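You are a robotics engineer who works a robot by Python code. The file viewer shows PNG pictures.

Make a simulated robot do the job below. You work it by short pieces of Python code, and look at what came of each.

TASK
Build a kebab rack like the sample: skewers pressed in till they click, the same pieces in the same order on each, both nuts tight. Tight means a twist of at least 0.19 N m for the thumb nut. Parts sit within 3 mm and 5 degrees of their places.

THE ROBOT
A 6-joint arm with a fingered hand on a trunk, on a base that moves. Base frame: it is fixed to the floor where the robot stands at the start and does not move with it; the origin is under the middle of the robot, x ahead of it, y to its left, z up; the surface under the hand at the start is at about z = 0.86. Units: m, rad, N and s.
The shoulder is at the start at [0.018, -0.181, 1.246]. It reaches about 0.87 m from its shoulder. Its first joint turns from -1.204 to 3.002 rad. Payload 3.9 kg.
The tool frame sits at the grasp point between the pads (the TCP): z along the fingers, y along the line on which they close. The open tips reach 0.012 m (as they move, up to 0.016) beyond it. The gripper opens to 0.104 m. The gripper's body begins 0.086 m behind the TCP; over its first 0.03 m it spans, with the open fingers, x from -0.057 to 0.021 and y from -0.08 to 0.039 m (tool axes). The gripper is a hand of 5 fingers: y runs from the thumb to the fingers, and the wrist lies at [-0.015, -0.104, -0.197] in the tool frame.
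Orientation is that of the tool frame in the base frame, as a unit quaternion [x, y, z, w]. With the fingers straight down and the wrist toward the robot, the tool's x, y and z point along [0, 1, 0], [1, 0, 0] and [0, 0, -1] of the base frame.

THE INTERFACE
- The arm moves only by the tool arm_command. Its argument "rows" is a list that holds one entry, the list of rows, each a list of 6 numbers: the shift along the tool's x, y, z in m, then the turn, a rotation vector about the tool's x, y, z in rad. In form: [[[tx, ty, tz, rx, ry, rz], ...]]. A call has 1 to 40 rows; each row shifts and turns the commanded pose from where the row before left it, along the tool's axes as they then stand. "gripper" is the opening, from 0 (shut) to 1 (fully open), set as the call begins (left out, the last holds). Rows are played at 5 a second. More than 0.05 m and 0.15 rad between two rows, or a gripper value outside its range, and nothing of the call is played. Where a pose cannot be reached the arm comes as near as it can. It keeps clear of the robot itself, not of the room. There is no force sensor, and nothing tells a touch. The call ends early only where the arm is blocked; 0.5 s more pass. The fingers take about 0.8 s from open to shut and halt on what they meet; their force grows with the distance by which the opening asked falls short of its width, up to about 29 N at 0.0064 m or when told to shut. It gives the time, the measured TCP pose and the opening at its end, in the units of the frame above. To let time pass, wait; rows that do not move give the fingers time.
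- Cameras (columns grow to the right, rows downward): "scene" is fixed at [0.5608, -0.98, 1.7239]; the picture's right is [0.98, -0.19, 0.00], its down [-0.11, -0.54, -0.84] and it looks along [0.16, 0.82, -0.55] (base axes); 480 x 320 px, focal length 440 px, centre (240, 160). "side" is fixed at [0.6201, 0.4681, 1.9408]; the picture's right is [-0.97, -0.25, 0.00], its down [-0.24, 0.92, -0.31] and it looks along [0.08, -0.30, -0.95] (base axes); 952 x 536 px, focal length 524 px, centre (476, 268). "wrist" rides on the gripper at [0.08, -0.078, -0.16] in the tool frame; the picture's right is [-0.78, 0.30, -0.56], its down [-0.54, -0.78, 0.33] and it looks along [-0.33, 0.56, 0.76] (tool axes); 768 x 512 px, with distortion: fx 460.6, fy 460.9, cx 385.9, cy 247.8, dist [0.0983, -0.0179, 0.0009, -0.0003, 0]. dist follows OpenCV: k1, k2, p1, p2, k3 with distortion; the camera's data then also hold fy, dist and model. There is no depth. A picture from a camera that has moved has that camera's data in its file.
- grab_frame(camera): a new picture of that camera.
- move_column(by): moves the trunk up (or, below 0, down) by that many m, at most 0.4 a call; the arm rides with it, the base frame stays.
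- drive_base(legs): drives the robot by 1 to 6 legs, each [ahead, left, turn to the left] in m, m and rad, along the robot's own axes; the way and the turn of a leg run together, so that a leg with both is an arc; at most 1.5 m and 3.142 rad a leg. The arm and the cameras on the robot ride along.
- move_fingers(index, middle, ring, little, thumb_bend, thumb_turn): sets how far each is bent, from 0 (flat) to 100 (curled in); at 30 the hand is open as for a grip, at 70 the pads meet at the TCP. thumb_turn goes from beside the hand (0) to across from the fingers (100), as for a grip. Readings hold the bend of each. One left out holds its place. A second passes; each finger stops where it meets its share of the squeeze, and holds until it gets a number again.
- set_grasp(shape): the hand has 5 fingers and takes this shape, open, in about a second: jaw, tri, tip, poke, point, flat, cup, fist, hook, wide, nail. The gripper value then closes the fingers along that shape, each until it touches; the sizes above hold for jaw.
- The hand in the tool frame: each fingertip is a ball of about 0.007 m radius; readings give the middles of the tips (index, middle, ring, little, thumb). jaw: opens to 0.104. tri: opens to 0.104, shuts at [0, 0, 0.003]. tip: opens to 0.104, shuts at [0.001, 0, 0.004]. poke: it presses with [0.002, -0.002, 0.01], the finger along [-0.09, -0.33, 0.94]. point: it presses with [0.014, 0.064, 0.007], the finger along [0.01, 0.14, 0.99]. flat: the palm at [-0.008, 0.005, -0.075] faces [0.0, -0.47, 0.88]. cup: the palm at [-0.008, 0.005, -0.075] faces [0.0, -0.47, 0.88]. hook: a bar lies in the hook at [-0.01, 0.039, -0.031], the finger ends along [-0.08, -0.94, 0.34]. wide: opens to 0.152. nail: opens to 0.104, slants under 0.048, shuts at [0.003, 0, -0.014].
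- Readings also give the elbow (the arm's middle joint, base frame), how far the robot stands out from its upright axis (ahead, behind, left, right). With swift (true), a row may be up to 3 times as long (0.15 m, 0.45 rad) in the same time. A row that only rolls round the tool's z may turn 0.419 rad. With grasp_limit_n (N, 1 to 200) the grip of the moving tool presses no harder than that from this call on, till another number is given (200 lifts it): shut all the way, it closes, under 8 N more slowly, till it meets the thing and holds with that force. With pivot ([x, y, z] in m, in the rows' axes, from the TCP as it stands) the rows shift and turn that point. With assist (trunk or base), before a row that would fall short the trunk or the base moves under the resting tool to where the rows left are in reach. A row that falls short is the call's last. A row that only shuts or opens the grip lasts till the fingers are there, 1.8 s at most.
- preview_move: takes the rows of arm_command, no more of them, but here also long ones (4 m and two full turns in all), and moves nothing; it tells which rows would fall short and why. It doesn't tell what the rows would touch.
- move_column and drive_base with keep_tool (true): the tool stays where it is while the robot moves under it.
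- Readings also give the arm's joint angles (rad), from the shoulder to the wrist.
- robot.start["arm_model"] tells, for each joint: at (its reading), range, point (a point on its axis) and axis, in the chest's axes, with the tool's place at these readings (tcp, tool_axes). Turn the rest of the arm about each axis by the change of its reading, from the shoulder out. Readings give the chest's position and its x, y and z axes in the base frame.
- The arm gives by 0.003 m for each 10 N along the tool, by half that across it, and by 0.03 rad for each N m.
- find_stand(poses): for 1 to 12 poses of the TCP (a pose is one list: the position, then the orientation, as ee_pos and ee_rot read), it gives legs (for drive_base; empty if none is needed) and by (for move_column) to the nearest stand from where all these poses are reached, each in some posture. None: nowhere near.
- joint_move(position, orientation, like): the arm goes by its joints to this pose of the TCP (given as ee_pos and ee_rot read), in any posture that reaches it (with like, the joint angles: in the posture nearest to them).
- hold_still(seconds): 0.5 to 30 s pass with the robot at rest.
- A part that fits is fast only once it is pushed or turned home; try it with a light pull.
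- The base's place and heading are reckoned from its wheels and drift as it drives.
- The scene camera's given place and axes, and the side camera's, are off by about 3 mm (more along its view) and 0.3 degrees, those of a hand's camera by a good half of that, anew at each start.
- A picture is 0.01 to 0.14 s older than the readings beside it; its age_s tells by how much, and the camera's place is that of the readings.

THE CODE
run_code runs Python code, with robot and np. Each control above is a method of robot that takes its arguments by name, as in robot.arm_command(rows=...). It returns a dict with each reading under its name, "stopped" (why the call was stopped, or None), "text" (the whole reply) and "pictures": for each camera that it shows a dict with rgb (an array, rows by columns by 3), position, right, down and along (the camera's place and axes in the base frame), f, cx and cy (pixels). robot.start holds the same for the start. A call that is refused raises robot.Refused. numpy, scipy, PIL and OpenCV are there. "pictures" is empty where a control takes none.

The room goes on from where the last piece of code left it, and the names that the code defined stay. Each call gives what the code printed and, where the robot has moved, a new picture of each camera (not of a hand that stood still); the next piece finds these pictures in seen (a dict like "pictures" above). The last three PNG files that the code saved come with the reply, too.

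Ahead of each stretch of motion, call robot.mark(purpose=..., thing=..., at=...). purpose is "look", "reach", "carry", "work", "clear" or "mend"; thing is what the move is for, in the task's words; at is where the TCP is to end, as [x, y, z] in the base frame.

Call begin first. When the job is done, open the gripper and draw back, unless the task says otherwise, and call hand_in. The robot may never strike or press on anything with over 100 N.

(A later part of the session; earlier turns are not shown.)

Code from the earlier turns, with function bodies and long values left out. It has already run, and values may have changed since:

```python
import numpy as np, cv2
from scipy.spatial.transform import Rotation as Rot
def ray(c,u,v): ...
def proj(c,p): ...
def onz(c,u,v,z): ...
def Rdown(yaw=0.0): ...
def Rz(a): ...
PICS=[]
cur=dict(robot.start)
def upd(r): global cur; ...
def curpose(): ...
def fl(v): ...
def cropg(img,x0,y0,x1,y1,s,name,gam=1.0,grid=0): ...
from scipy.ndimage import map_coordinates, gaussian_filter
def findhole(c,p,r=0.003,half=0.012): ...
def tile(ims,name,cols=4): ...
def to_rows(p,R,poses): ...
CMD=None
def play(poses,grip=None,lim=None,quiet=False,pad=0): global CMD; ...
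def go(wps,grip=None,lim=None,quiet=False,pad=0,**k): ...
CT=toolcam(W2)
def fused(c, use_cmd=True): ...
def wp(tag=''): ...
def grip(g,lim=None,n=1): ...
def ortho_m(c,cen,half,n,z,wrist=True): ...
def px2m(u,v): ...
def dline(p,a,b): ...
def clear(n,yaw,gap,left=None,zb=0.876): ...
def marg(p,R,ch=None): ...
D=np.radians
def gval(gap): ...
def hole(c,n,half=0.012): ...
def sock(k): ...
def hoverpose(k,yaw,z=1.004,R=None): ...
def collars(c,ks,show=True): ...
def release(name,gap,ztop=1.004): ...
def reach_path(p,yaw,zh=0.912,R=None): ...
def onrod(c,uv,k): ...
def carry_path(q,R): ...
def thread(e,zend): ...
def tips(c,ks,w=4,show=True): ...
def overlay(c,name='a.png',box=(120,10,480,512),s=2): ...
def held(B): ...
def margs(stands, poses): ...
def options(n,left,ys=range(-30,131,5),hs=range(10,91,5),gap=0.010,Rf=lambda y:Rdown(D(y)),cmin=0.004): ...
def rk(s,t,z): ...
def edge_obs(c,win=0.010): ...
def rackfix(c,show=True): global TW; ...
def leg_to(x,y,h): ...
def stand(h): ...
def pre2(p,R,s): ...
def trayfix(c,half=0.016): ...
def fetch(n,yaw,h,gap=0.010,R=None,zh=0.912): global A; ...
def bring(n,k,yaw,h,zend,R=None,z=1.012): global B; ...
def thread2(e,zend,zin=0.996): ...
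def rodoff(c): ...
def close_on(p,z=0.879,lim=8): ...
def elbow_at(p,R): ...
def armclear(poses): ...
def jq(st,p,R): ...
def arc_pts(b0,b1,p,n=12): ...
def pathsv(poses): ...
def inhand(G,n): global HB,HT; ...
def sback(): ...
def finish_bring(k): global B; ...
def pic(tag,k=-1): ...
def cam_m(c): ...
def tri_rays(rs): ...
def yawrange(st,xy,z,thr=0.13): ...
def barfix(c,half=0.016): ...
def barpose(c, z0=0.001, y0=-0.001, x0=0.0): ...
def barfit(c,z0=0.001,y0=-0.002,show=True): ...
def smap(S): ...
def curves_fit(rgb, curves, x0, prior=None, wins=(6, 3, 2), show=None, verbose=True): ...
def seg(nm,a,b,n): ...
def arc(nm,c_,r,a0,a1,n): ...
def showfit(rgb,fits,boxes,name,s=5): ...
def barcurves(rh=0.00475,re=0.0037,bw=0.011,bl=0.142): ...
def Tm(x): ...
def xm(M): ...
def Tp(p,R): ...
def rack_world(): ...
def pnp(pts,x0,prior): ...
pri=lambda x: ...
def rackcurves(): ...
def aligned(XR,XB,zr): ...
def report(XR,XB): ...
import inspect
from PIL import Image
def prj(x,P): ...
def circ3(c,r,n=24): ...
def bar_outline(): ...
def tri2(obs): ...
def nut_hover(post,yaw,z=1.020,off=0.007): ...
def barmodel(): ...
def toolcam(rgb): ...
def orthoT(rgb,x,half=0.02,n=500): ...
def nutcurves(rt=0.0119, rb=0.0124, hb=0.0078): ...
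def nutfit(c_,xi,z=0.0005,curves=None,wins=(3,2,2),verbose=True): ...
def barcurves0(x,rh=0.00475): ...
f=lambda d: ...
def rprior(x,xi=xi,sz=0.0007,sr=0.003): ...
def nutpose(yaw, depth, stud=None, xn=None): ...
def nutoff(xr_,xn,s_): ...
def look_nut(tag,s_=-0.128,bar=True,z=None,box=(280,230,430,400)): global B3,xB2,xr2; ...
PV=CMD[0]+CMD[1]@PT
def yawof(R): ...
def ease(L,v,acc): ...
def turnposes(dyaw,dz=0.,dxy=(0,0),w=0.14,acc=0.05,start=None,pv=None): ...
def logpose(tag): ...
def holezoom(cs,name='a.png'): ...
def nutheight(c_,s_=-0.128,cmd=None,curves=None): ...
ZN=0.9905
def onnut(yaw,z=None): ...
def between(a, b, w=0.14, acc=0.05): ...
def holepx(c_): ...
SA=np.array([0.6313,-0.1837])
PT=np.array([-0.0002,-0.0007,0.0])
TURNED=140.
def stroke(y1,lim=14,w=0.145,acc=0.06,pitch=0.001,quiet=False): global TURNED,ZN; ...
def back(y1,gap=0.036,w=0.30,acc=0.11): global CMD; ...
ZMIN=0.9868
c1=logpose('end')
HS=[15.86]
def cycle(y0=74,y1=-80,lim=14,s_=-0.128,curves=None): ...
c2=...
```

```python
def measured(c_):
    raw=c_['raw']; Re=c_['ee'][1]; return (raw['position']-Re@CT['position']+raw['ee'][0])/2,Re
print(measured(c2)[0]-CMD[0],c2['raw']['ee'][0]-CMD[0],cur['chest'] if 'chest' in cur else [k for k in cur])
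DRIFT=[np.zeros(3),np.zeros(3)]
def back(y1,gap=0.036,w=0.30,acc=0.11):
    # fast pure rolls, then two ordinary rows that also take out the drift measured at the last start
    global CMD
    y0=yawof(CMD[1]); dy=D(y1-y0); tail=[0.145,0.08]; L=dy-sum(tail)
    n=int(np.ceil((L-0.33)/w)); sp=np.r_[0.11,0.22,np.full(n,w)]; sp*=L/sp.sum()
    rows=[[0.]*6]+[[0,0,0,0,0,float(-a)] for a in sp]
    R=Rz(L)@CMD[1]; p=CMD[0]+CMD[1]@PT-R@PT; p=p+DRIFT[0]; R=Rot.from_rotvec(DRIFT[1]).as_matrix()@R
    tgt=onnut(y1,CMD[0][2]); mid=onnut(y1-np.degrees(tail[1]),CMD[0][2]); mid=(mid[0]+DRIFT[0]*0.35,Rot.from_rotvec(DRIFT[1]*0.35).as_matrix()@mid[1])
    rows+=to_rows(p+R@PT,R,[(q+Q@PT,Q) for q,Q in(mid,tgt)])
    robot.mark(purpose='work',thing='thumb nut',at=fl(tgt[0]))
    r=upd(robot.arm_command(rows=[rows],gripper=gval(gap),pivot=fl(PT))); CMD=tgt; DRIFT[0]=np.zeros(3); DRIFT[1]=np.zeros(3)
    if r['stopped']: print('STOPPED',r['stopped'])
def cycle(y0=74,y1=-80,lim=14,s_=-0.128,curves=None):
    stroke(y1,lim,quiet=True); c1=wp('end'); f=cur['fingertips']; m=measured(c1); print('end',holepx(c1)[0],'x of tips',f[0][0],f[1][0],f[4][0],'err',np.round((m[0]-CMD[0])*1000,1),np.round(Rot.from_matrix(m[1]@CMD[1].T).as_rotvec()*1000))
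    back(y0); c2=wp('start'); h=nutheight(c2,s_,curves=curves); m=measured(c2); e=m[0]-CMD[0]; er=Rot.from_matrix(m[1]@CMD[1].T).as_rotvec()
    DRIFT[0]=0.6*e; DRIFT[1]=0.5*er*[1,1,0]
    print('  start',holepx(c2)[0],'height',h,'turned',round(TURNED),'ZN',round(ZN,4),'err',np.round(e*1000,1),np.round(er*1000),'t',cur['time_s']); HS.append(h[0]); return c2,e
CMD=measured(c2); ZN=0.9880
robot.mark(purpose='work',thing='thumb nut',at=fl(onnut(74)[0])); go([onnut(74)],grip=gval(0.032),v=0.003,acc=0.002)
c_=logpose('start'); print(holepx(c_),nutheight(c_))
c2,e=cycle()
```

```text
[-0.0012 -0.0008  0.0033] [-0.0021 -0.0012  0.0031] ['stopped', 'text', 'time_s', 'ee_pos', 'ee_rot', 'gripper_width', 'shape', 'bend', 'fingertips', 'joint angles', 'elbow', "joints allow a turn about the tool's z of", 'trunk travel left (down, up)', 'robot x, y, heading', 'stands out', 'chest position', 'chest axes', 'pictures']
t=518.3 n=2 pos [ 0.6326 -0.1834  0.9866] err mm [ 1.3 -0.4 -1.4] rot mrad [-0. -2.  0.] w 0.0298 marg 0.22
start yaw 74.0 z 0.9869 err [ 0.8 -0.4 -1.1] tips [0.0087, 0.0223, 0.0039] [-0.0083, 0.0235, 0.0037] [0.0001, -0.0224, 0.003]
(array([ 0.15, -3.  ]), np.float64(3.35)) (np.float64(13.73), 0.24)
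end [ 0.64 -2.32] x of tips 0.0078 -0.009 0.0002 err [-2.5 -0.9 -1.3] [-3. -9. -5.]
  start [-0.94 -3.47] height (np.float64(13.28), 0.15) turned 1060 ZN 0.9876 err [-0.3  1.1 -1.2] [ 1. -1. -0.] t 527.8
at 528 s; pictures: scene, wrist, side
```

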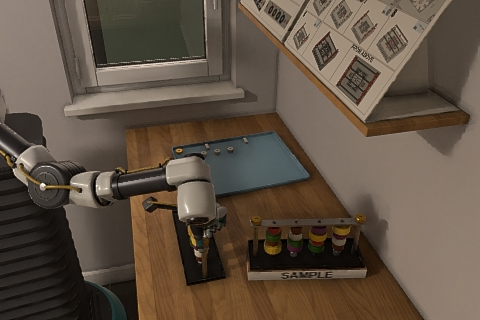

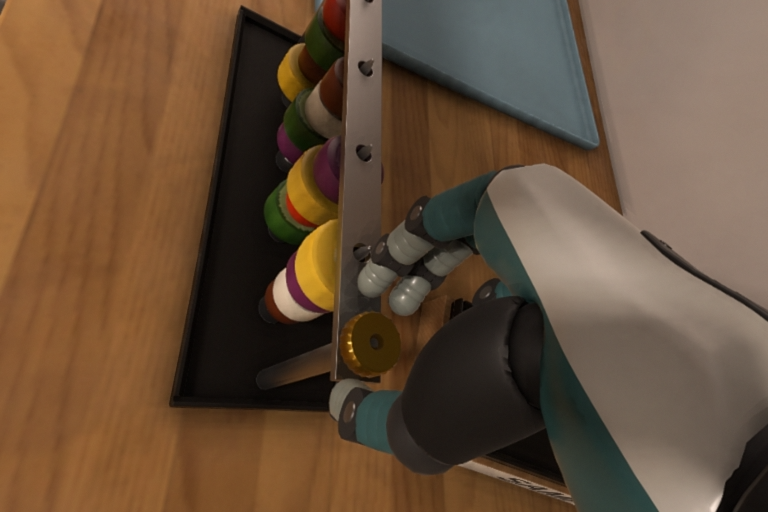

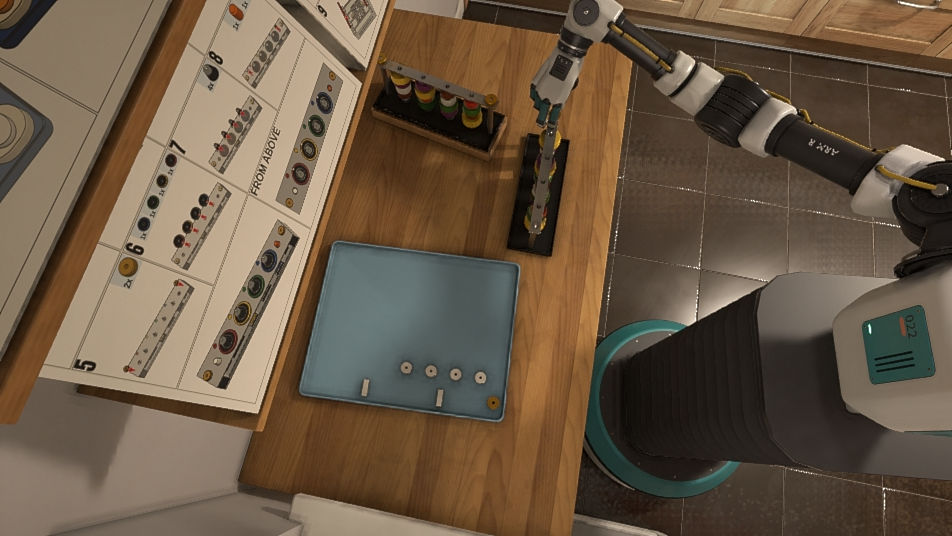

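```python
S0=seen['side']['rgb'].copy()
for i in range(2):
    c2,e=cycle()
    if HS[-2]-HS[-1]<0.15: print('little progress'); break
holezoom([c2],'b.png'); showfit(pic('end')['rgb'],[],[(300,260,450,420)],'a.png',s=4)
print(cur["joints allow a turn about the tool's z of"])
```

```text
end [-0.6  -2.67] x of tips 0.01 -0.0075 -0.0009 err [-0.5 -0.3 -0.6] [-8. -8. -4.]
  start [ 0.28 -3.15] height (np.float64(12.95), 0.08) turned 1214 ZN 0.9871 err [ 1.1 -0.8 -1.1] [-2. -3. -3.] t 537.1
end [-0.47 -3.03] x of tips 0.009 -0.0081 0.0002 err [-1.1 -1.5  0.4] [-5. -3. -2.]
  start [ 0.15 -4.27] height (np.float64(12.68), 0.28) turned 1368 ZN 0.9868 err [-0.2  0.   2.6] [-0. -1.  6.] t 546.7
[3.665, -0.175]
at 547 s; pictures: scene, wrist, side, b.png, a.png
```

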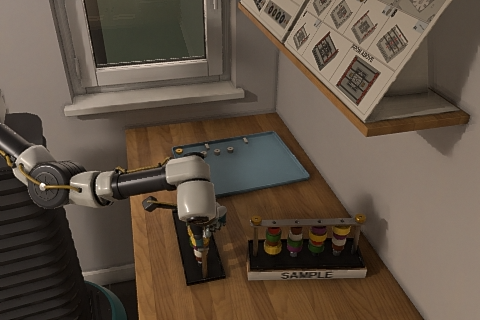

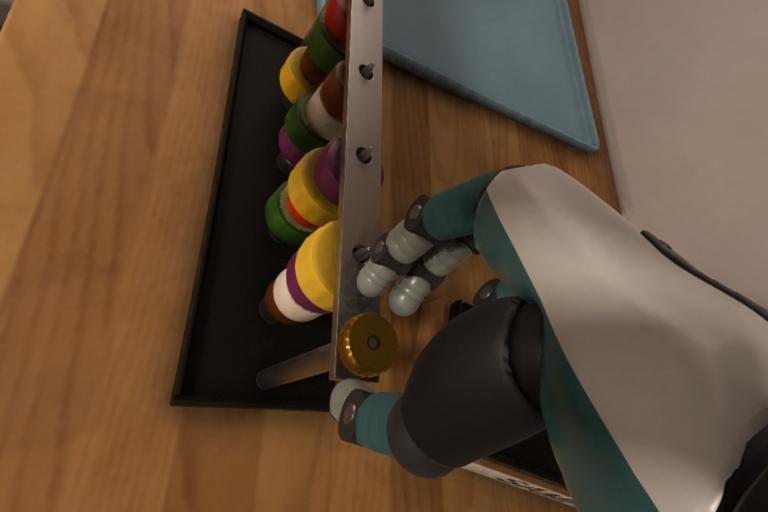

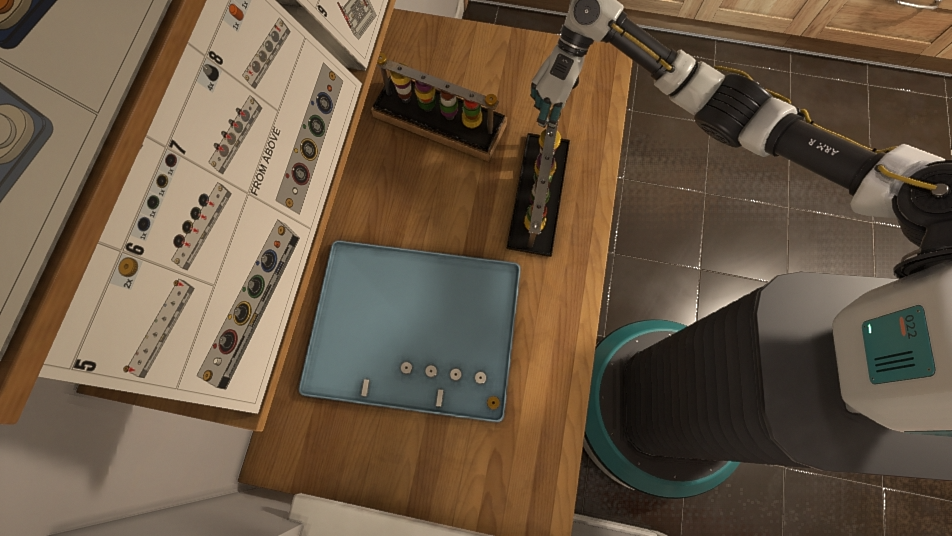

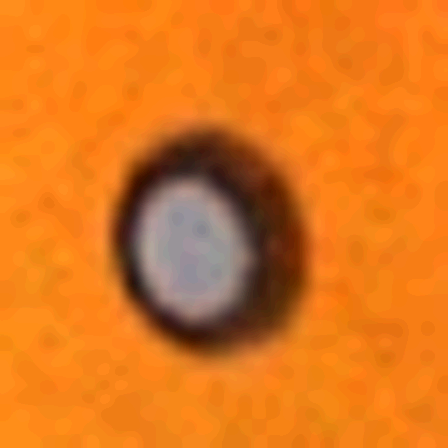

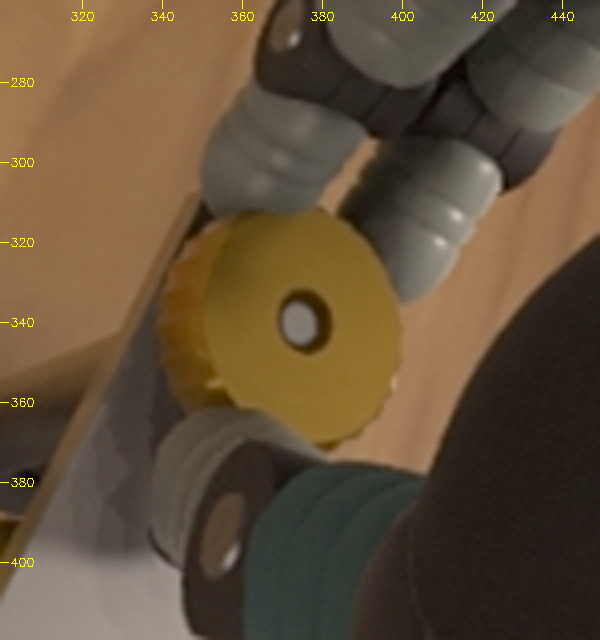

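```python
def ell(img,uv,rad,bright,thr=0.5):
    s=8; u0,v0=int(uv[0])-rad,int(uv[1])-rad; im=cv2.resize(img[v0:v0+2*rad+1,u0:u0+2*rad+1].astype(np.float32),None,fx=s,fy=s,interpolation=cv2.INTER_CUBIC)
    R_,G_,B_=im[...,0],im[...,1],im[...,2]; c=rad*s
    if bright: v=B_; lo=np.percentile(v,30); hi=np.percentile(v,97); m=v>lo+thr*(hi-lo)
    else:
        v=R_-B_; hi=np.percentile(v,75); lo=np.percentile(v,14); m=v<lo+0.6*(hi-lo)
    n,lab,st,cen=cv2.connectedComponentsWithStats(m.astype(np.uint8)); k=1+np.argmax(st[1:,4]); cnt=cv2.findContours((lab==k).astype(np.uint8),cv2.RETR_EXTERNAL,cv2.CHAIN_APPROX_NONE)[0][0]
    (x,y),(a,b),an=cv2.fitEllipse(cnt); return np.array([u0+(x+.5)/s-.5,v0+(y+.5)/s-.5]),(round(a/s,1),round(b/s,1))
def studdepth(c_,uv,ztop,rad=11):
    h,ah=ell(c_['rgb'],uv,rad,False); s_,as_=ell(c_['rgb'],h,rad,True); H=onz(c_,h,ztop); Sp=onz(c_,s_,ztop); d=c_['position']-H; az=d[:2]/np.linalg.norm(d[:2])
    return round(float((Sp-H)[:2]@az/np.linalg.norm(d[:2])*d[2]*1000),2),round(float((Sp-H)[:2]@[-az[1],az[0]]*1000),2),ah,as_
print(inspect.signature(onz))
print('sample',studdepth(pic('turn2'),(80,35),1.018,19))
ends=[fused(c_) for t_,c_ in PICS if t_=='end']
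for c_ in ends[-3:]: print('ours end',studdepth(c_,(375,339),0.987))
print('ours start',studdepth(c2,(374,342),0.987))
showfit(pic('turn2')['rgb'],[],[(50,5,110,65)],'a.png',s=10); Image.fromarray(ends[-1]['rgb']).save('b.png')
```

```text
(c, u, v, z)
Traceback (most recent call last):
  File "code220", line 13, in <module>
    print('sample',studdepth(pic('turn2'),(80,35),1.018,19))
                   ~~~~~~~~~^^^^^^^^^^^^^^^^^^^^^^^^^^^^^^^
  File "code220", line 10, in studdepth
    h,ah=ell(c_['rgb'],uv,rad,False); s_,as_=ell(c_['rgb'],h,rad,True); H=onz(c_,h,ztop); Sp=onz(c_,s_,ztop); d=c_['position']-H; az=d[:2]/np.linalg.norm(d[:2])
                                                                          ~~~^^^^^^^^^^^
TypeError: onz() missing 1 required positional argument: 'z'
at 547 s; pictures: none, as the robot has not moved
```

```python
def studdepth(c_,uv,ztop,rad=11):
    h,ah=ell(c_['rgb'],uv,rad,False); s_,as_=ell(c_['rgb'],h,rad,True); H=onz(c_,*h,ztop); Sp=onz(c_,*s_,ztop); d=c_['position']-H; az=d[:2]/np.linalg.norm(d[:2])
    return round(float((Sp-H)[:2]@az/np.linalg.norm(d[:2])*d[2]*1000),2),round(float((Sp-H)[:2]@[-az[1],az[0]]*1000),2),ah,as_
print('sample',studdepth(pic('turn2'),(80,35),1.018,19))
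ends=[fused(c_) for t_,c_ in PICS if t_=='end']
for c_ in ends[-4:]: print('ours end',studdepth(c_,(375,339),0.987))
print('ours start',studdepth(c2,(374,342),0.987))
showfit(pic('turn2')['rgb'],[],[(50,5,110,65)],'a.png',s=10); Image.fromarray(ends[-1]['rgb']).save('b.png')
```

```text
sample (1.04, 0.02, (19.3, 32.0), (11.0, 19.2))
ours end (2.67, -0.32, (13.8, 16.4), (6.8, 8.6))
ours end (1.39, 0.49, (14.2, 20.9), (8.0, 9.6))
ours end (1.41, 0.05, (13.8, 16.5), (7.7, 9.7))
ours end (1.04, 0.07, (13.5, 16.6), (7.8, 9.8))
ours start (0.87, -0.01, (13.2, 16.5), (7.6, 9.7))
at 547 s; pictures: a.png, b.png
```

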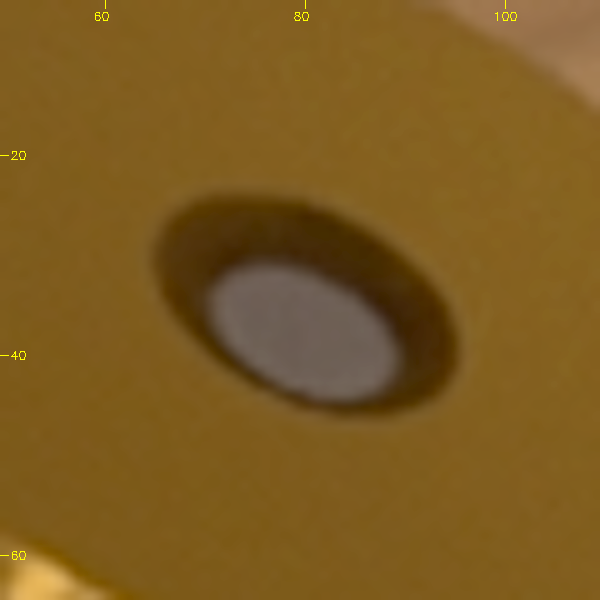

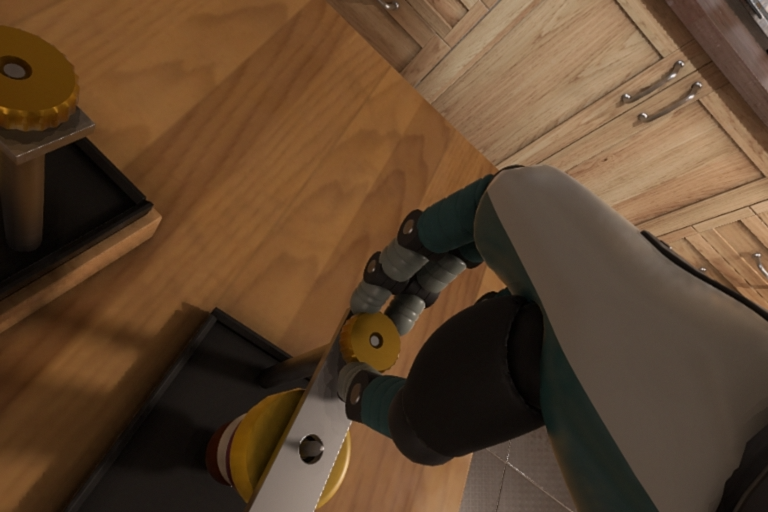

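```python
m=measured(c2); CMD=(CMD[0]+0.8*(m[0]-CMD[0]),CMD[1]); DRIFT=[np.zeros(3),np.zeros(3)]
robot.mark(purpose='work',thing='thumb nut',at=fl(onnut(74)[0])); go([onnut(74)],grip=gval(0.032),v=0.003,acc=0.002)
T0=logpose('t_open'); print(holepx(T0))
grip(0,24); T1=logpose('t_shut')
def turn_on(dy,w=0.1):
    global TURNED
    y0=yawof(CMD[1]); ps=[onnut(y0+dy*t) for t in ease(abs(D(dy)),w,0.05)]
    robot.mark(purpose='work',thing='thumb nut',at=fl(ps[-1][0])); play(ps); TURNED-=dy
turn_on(-37); T2=logpose('t_37')
ims=[cropg(c_['rgb'],320,270,430,400,5,None,0.7,20) for c_ in(T0,T1,T2)]; tile(ims,'a.png',3)
print([studdepth(c_,(375,340),0.987)[0] for c_ in(T0,T1,T2)])
```

```text
t=547.6 n=2 pos [ 0.631  -0.1824  0.9861] err mm [-0.3  0.6 -0.7] rot mrad [-4.  1.  5.] w 0.0294 marg 0.23
t_open yaw 74.2 z 0.9863 err [-0.7 -0.8 -0.5] tips [0.0083, 0.0221, 0.0044] [-0.0092, 0.0222, 0.0036] [-0.0004, -0.0239, 0.0031]
(array([-0.65, -3.02]), np.float64(3.38))
t 549.2 w 0.0147 [65.0, 66.0, 99.0, 100.0, 62.0, 100.0] [0.0075, 0.0139, 0.0041] [-0.0089, 0.0112, 0.003] [-0.0011, -0.0172, 0.0024] err [-0.2  0.6 -1. ]
t_shut yaw 74.2 z 0.986 err [-0.6 -0.8 -0.8] tips [0.0075, 0.0139, 0.0041] [-0.0089, 0.0112, 0.003] [-0.0011, -0.0172, 0.0024]
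t=551.1 n=8 pos [ 0.6313 -0.1847  0.9859] err mm [-0.4 -1.6 -0.9] rot mrad [ 4. -2.  5.] w 0.0137 marg 0.26
t_37 yaw 37.3 z 0.986 err [ 0.5 -1.1 -0.8] tips [0.0083, 0.0129, 0.0036] [-0.0101, 0.0124, 0.0046] [-0.0005, -0.0176, 0.0032]
[0.87, 0.79, 1.0]
at 551 s; pictures: scene, wrist, side, a.png
```

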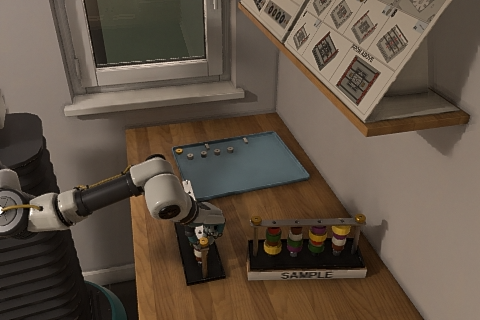

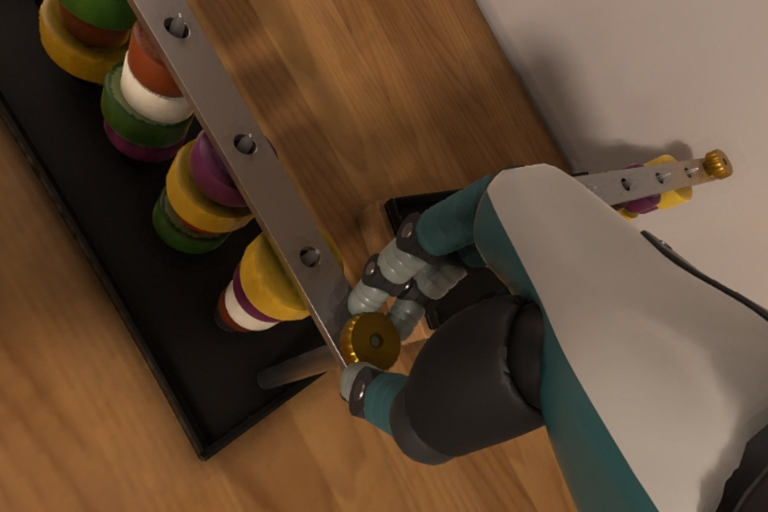

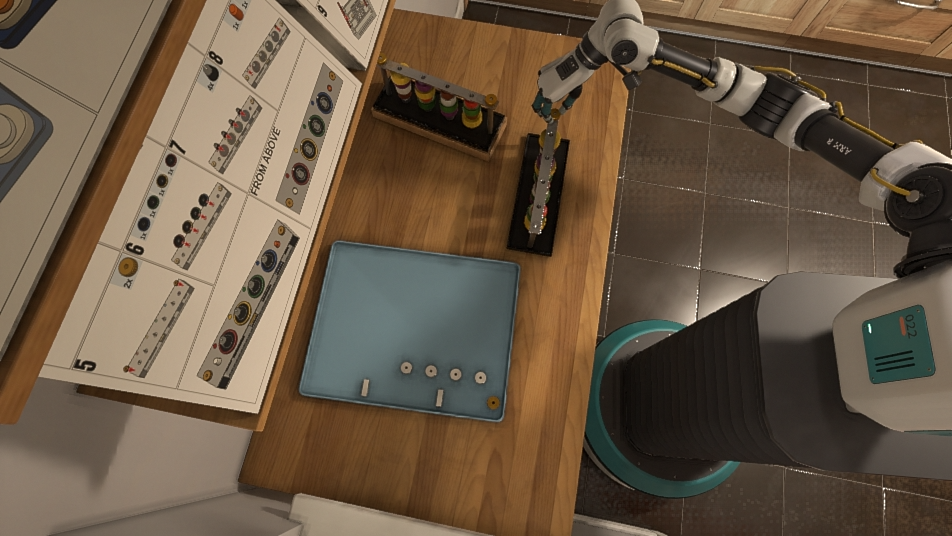

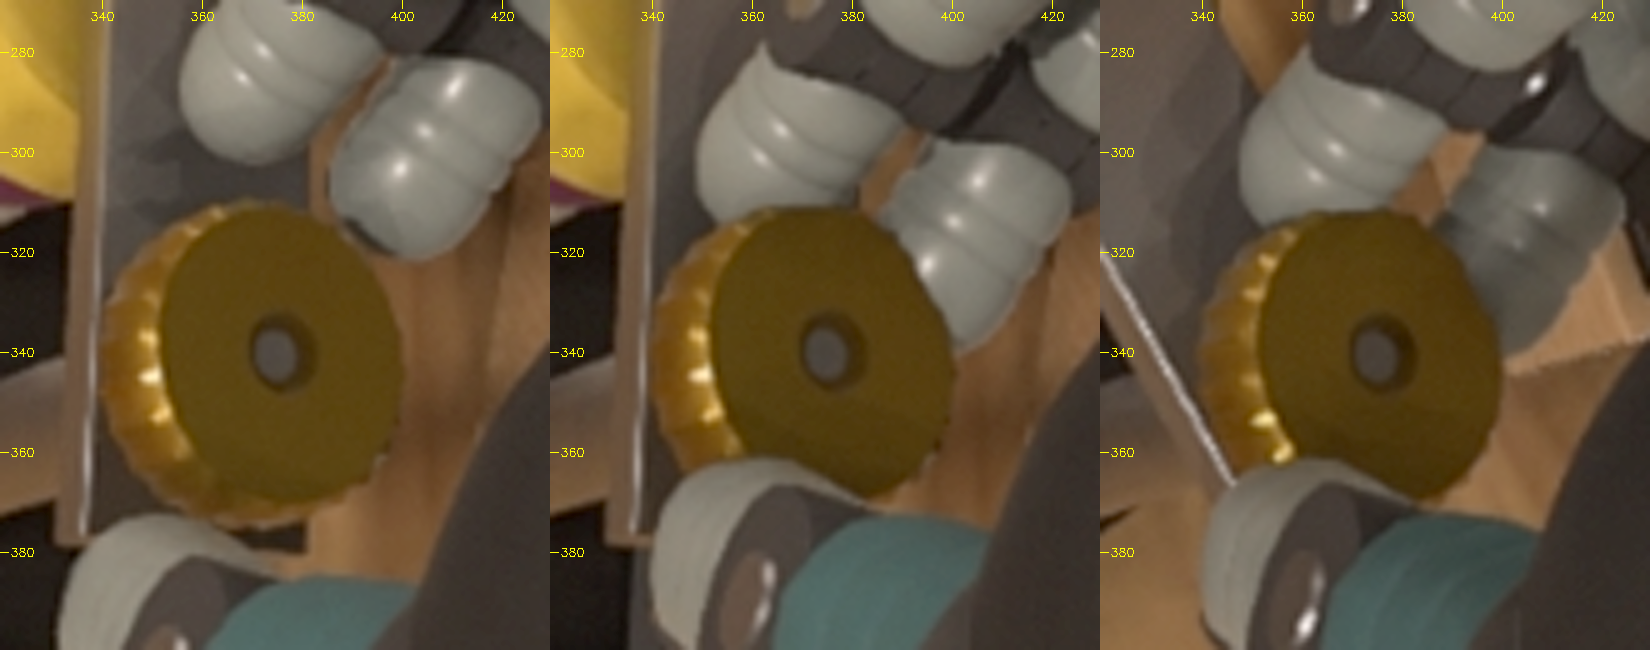

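```python
def nutc(c_,z=0.0):
    h,_=ell(c_['rgb'],(375,340),13,False); d=ray(CT,*h) if False else None
    P=onz(CT,*h,z); return P
def unwrap(c_,z=0.0):
    C=nutc(c_,z); th=np.radians(np.arange(-130,230,0.5)); img=c_['rgb'].astype(np.float32)
    dz=np.linspace(-0.002,0.011,53); P=C+np.stack(np.broadcast_arrays(0.0124*np.cos(th)[None],0.0124*np.sin(th)[None],dz[:,None]),-1)
    uv=proj(CT,P.reshape(-1,3)).reshape(len(dz),len(th),2).astype(np.float32); side=cv2.remap(img,uv[...,0],uv[...,1],cv2.INTER_CUBIC)
    rr=np.linspace(0.0105,0.014,36); P=C+np.stack(np.broadcast_arrays(rr[:,None]*np.cos(th),rr[:,None]*np.sin(th),0*rr[:,None]),-1)
    uv=proj(CT,P.reshape(-1,3)).reshape(len(rr),len(th),2).astype(np.float32); top=cv2.remap(img,uv[...,0],uv[...,1],cv2.INTER_CUBIC)
    return th,side,top
starts=[fused(c_) for t_,c_ in PICS if t_=='start']
rows=[]
for c_ in starts[-3:]+[T0,T1,T2]:
    th,side,top=unwrap(c_); im=np.vstack([side,top,np.zeros((3,720,3))]); rows.append((255*(np.clip(im,0,255)/255)**0.7).astype(np.uint8))
im=cv2.resize(np.vstack(rows),None,fx=2,fy=2,interpolation=cv2.INTER_CUBIC)
for a in range(-120,230,30): cv2.putText(im,str(a),(int((a+130)*4),12),0,0.45,(255,255,255),1); cv2.line(im,(int((a+130)*4),0),(int((a+130)*4),im.shape[0]),(0,255,255),1)
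Image.fromarray(im).save('a.png')
```

```text
at 551 s; pictures: a.png
```

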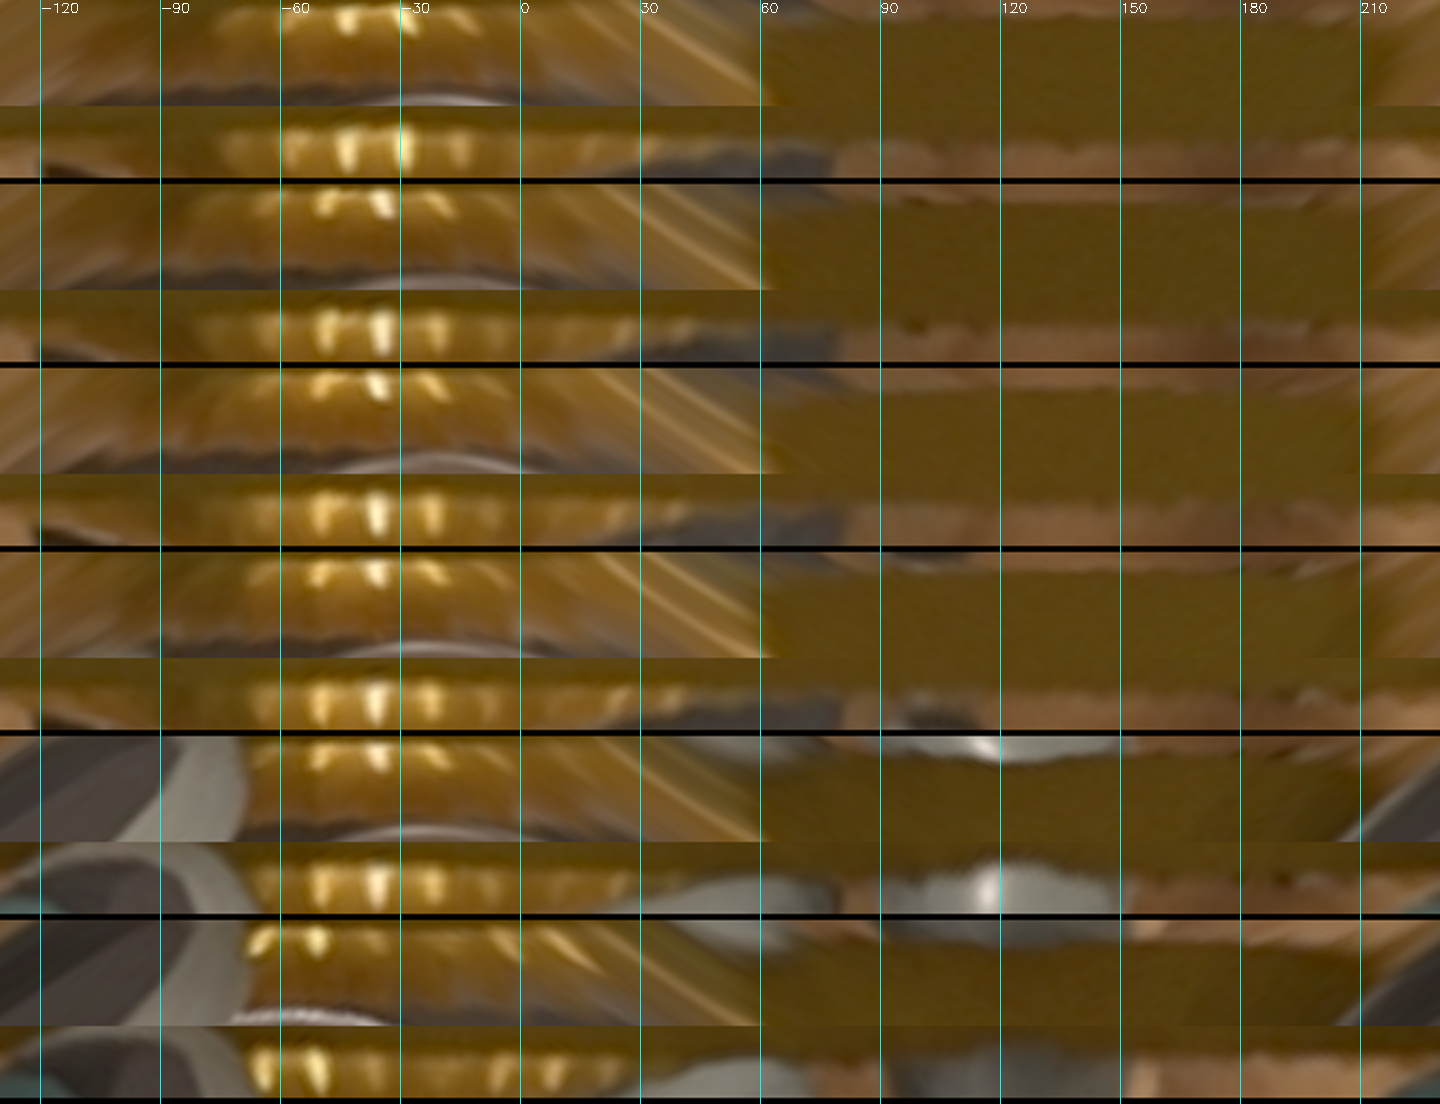

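```python
def showunwrap(cs,name='a.png'):
    rows=[]
    for c_ in cs:
        th,side,top=unwrap(c_); im=np.vstack([side,top,np.zeros((3,720,3))]); rows.append((255*(np.clip(im,0,255)/255)**0.7).astype(np.uint8))
    im=cv2.resize(np.vstack(rows)[:,100:380],None,fx=4,fy=2,interpolation=cv2.INTER_CUBIC)
    for a in range(-75,60,15): cv2.putText(im,str(a),(int((a+80)*8),12),0,0.45,(255,255,255),1); cv2.line(im,(int((a+80)*8),0),(int((a+80)*8),im.shape[0]),(0,255,255),1)
    Image.fromarray(im).save(name)
turn_on(-37); T3=logpose('t_74')
showunwrap([T1,T2,T3]); tile([cropg(c_['rgb'],320,270,430,400,5,None,0.7,20) for c_ in(T1,T2,T3)],'b.png',3)
print([studdepth(c_,(375,340),0.987)[0] for c_ in(T1,T2,T3)])
```

```text
t=553.2 n=8 pos [ 0.6311 -0.1834  0.9851] err mm [-0.9  0.1 -1.7] rot mrad [ 0. -3. -3.] w 0.0142 marg 0.72
t_74 yaw -0.2 z 0.9855 err [-0.4 -0.2 -1.3] tips [0.0082, 0.0144, 0.0042] [-0.0108, 0.0123, 0.0036] [0.0, -0.0169, 0.002]
[0.79, 1.0, 0.49]
at 553 s; pictures: scene, wrist, side, a.png, b.png
```

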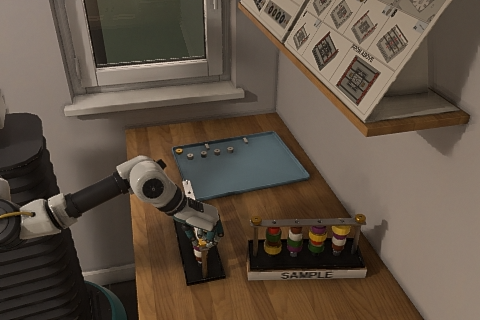

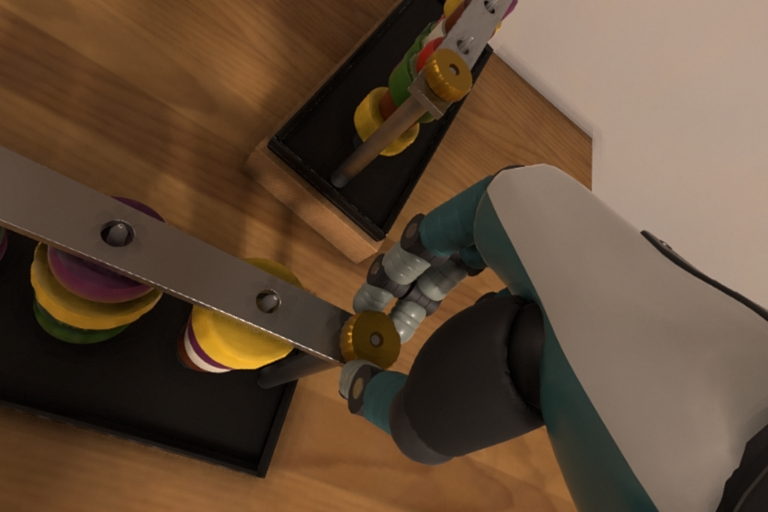

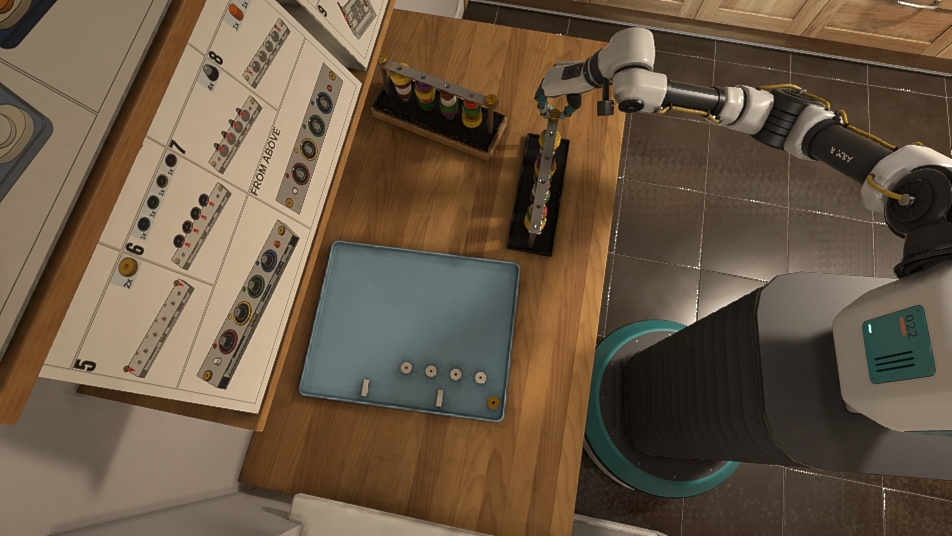

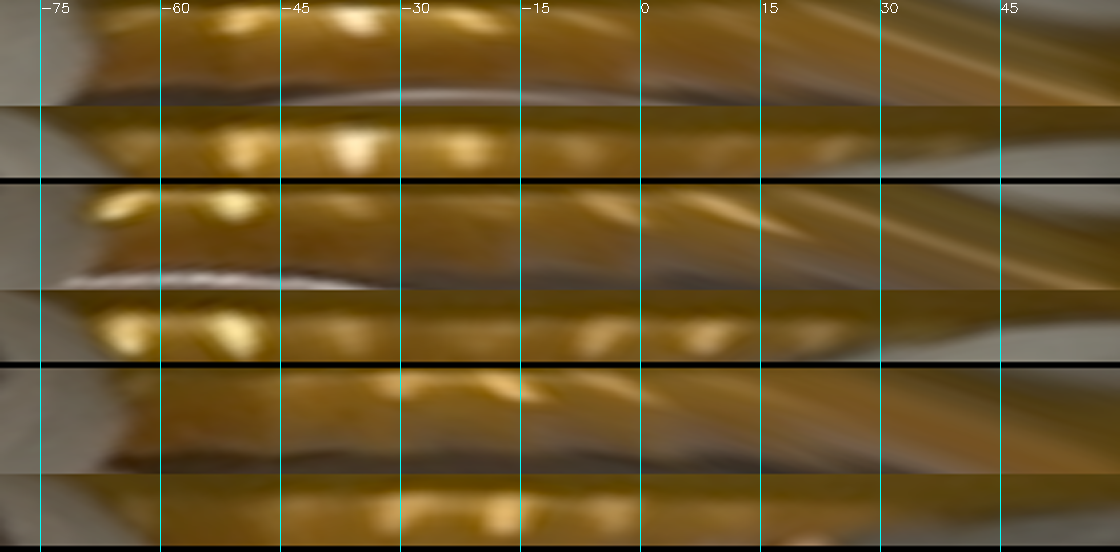

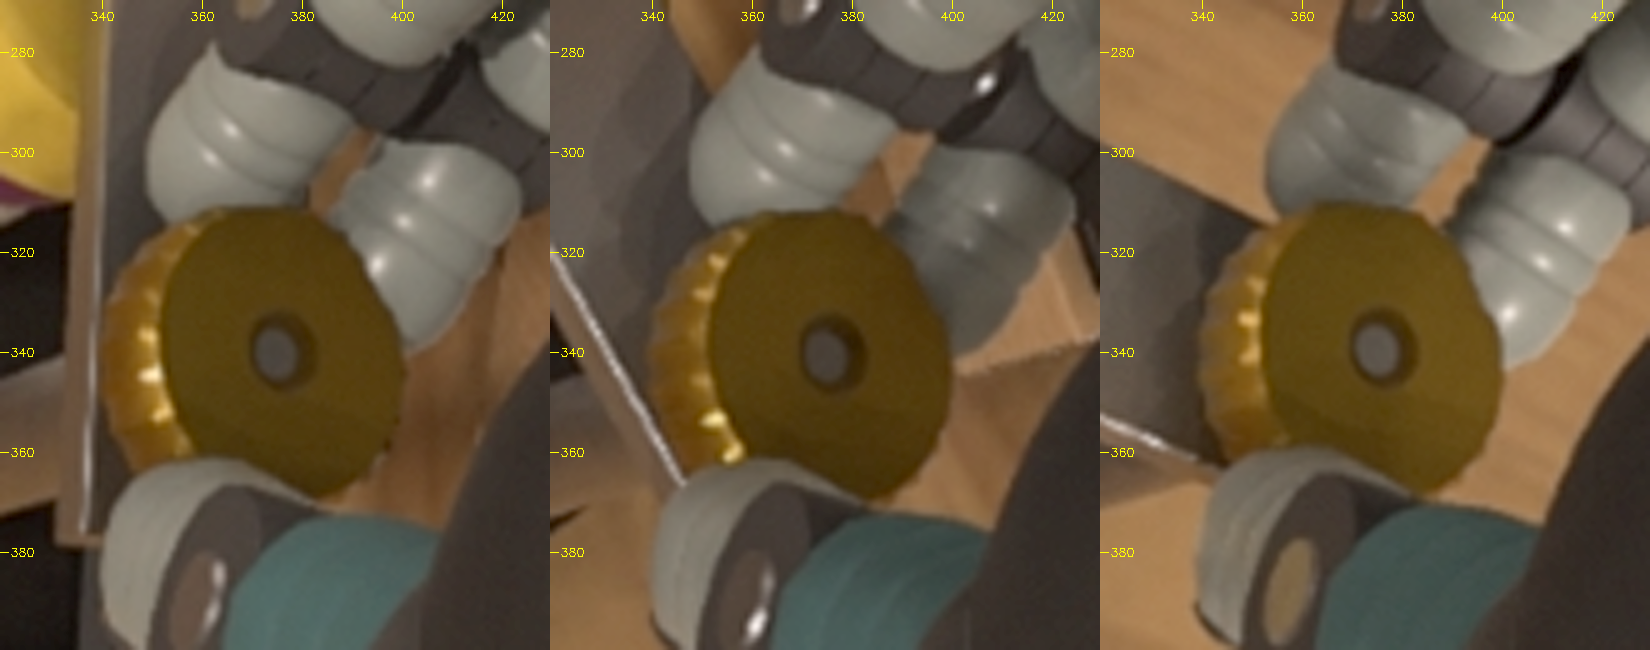

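```python
def knurl(c_,show=False):
    C=nutc(c_); img=gaussian_filter(c_['rgb'].astype(np.float32),(0.4,0.4,0)); out=[]; zs=[]
    for nm,a0,a1,zc,r0 in(('low',-64,-2,0.0076,0.0124),('right',152,208,0.0004,0.0122)):
        th=np.radians(np.arange(a0,a1,0.5)); rr=r0+np.linspace(-0.0012,0.0014,40)
        P=C+np.stack(np.broadcast_arrays(rr[:,None]*np.cos(th),rr[:,None]*np.sin(th),zc+0*rr[:,None]),-1)
        uv=proj(CT,P.reshape(-1,3)).reshape(len(rr),len(th),2).astype(np.float32); I=cv2.remap(img,uv[...,0],uv[...,1],cv2.INTER_CUBIC)
        a=gaussian_filter(I[:5].mean(0),(8,0)); b=gaussian_filter(I[-5:].mean(0),(8,0)); d=b-a
        f=((I-a)*d).sum(2)/(d*d).sum(1); e=(1-np.clip(f,0,1)).sum(0)*(rr[1]-rr[0])*1000
        X=np.c_[np.cos(24*th),np.sin(24*th),np.vander(th-th.mean(),4)]; k,*_=np.linalg.lstsq(X,e,rcond=None)
        z=k[0]+1j*k[1]; out.append((nm,round(float(np.degrees(np.angle(z))/24%15),1),round(abs(z),3),round(float((e-X@k).std()),3)))
    return out
for nm,c_ in [('s',x) for x in starts[-3:]]+[('T0',T0),('T1',T1),('T2',T2),('T3',T3)]+[('e',x) for x in ends[-4:]]: print(nm,knurl(c_))
```

```text
s [('low', 1.1, np.float64(0.165), 0.15), ('right', 12.5, np.float64(0.136), 0.111)]
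s [('low', 11.0, np.float64(0.119), 0.123), ('right', 4.3, np.float64(0.136), 0.197)]
s [('low', 8.9, np.float64(0.142), 0.174), ('right', 8.6, np.float64(0.218), 0.182)]
T0 [('low', 9.8, np.float64(0.144), 0.105), ('right', 10.4, np.float64(0.238), 0.185)]
T1 [('low', 10.2, np.float64(0.145), 0.122), ('right', 9.9, np.float64(0.28), 0.204)]
T2 [('low', 10.0, np.float64(0.06), 0.156), ('right', 11.5, np.float64(0.121), 0.056)]
T3 [('low', 13.6, np.float64(0.196), 0.064), ('right', 14.2, np.float64(0.124), 0.042)]
e [('low', 5.0, np.float64(0.163), 0.069), ('right', 3.8, np.float64(0.125), 0.167)]
e [('low', 8.8, np.float64(0.088), 0.253), ('right', 0.8, np.float64(0.034), 0.074)]
e [('low', 5.6, np.float64(0.181), 0.066), ('right', 6.1, np.float64(0.171), 0.089)]
e [('low', 6.2, np.float64(0.183), 0.063), ('right', 7.7, np.float64(0.189), 0.197)]
at 553 s; pictures: none, as the robot has not moved
```

```python
turn_on(-37); T4=logpose('t_111'); print(knurl(T4),studdepth(T4,(375,340),0.987))
tile([cropg(c_['rgb'],320,270,430,400,5,None,0.7,20) for c_ in(T2,T3,T4)],'b.png',3)
```

```text
t=555.2 n=8 pos [ 0.6303 -0.1842  0.9857] err mm [-1.7 -0.2 -1.1] rot mrad [-3. -4.  4.] w 0.0138 marg 0.5
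t_111 yaw -36.9 z 0.9861 err [-1.2 -0.7 -0.7] tips [0.0082, 0.0144, 0.0042] [-0.0095, 0.0129, 0.0042] [-0.0013, -0.0168, 0.002]
[('low', 10.4, np.float64(0.22), 0.074), ('right', 9.9, np.float64(0.145), 0.063)] (0.87, -0.11, (13.6, 15.8), (8.3, 9.9))
at 555 s; pictures: scene, wrist, side, b.png
```

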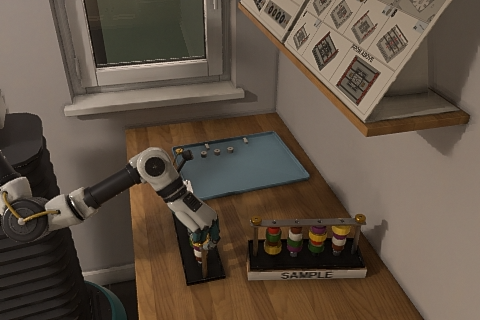

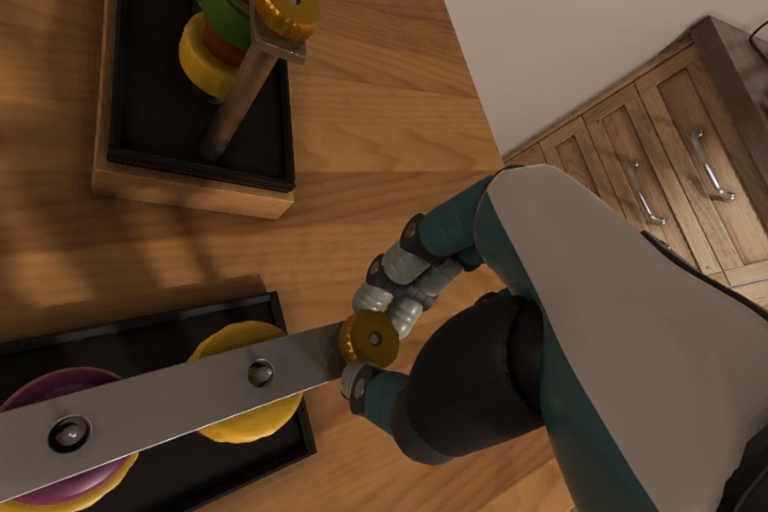

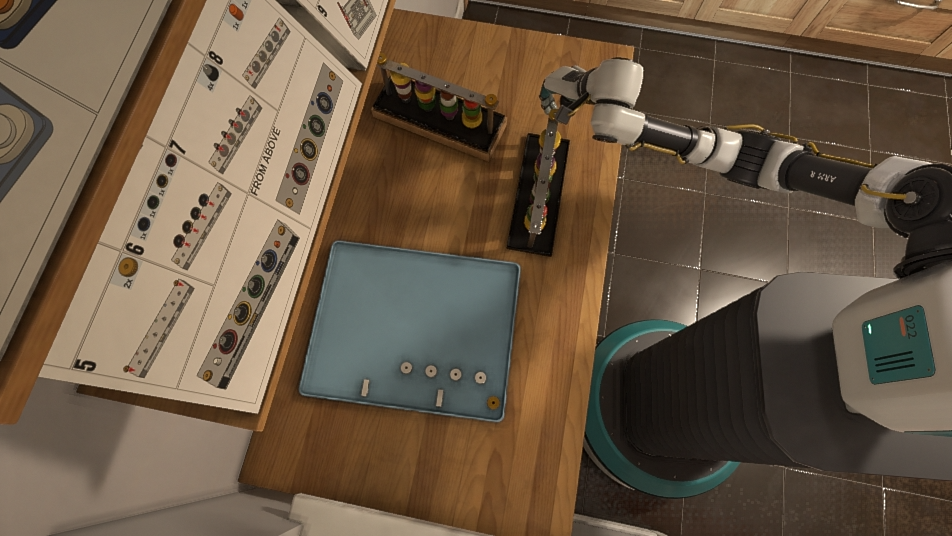

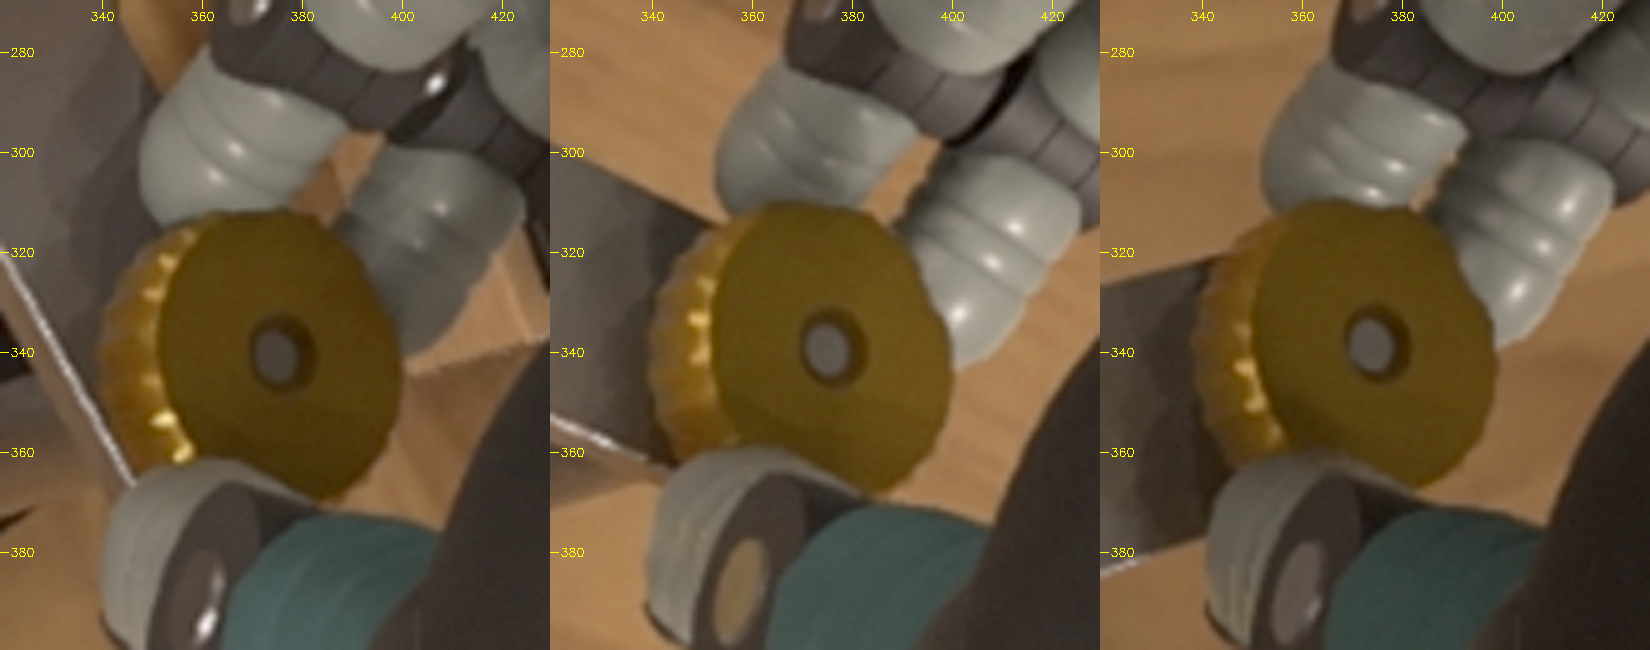

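```python
turn_on(-40,0.12); T5=logpose('t_151'); print(knurl(T5),studdepth(T5,(375,340),0.987))
DRIFT[0]=np.array([0,0,-0.0005])
back(74); c2=logpose('start'); print(knurl(c2),studdepth(c2,(375,340),0.987),nutheight(c2),holepx(c2))
tile([cropg(c_['rgb'],320,270,430,400,5,None,0.7,20) for c_ in(T5,T0,c2)],'b.png',3); holezoom([T0,c2],'a.png')
```

```text
t=557.2 n=8 pos [ 0.6301 -0.1843  0.9858] err mm [-1.6  0.  -1. ] rot mrad [-4.  4.  4.] w 0.0132 marg 0.23
t_151 yaw -76.9 z 0.9863 err [-1.  -0.6 -0.5] tips [0.0094, 0.0136, 0.0041] [-0.0107, 0.0117, 0.0035] [-0.0013, -0.0183, 0.0021]
[('low', 5.2, np.float64(0.186), 0.068), ('right', 5.2, np.float64(0.063), 0.089)] (0.74, 0.07, (13.5, 16.6), (7.9, 9.9))
start yaw 73.9 z 0.9874 err [-0.3 -1.2  0.6] tips [0.0088, 0.0244, 0.0038] [-0.0082, 0.0253, 0.004] [-0.0001, -0.0263, 0.003]
[('low', 5.7, np.float64(0.121), 0.176), ('right', 5.8, np.float64(0.073), 0.141)] (0.6, 0.03, (13.0, 16.8), (8.0, 9.9)) (np.float64(12.27), 0.09) (array([-2.13, -2.09]), np.float64(1.14))
at 561 s; pictures: scene, wrist, side, b.png, a.png
```

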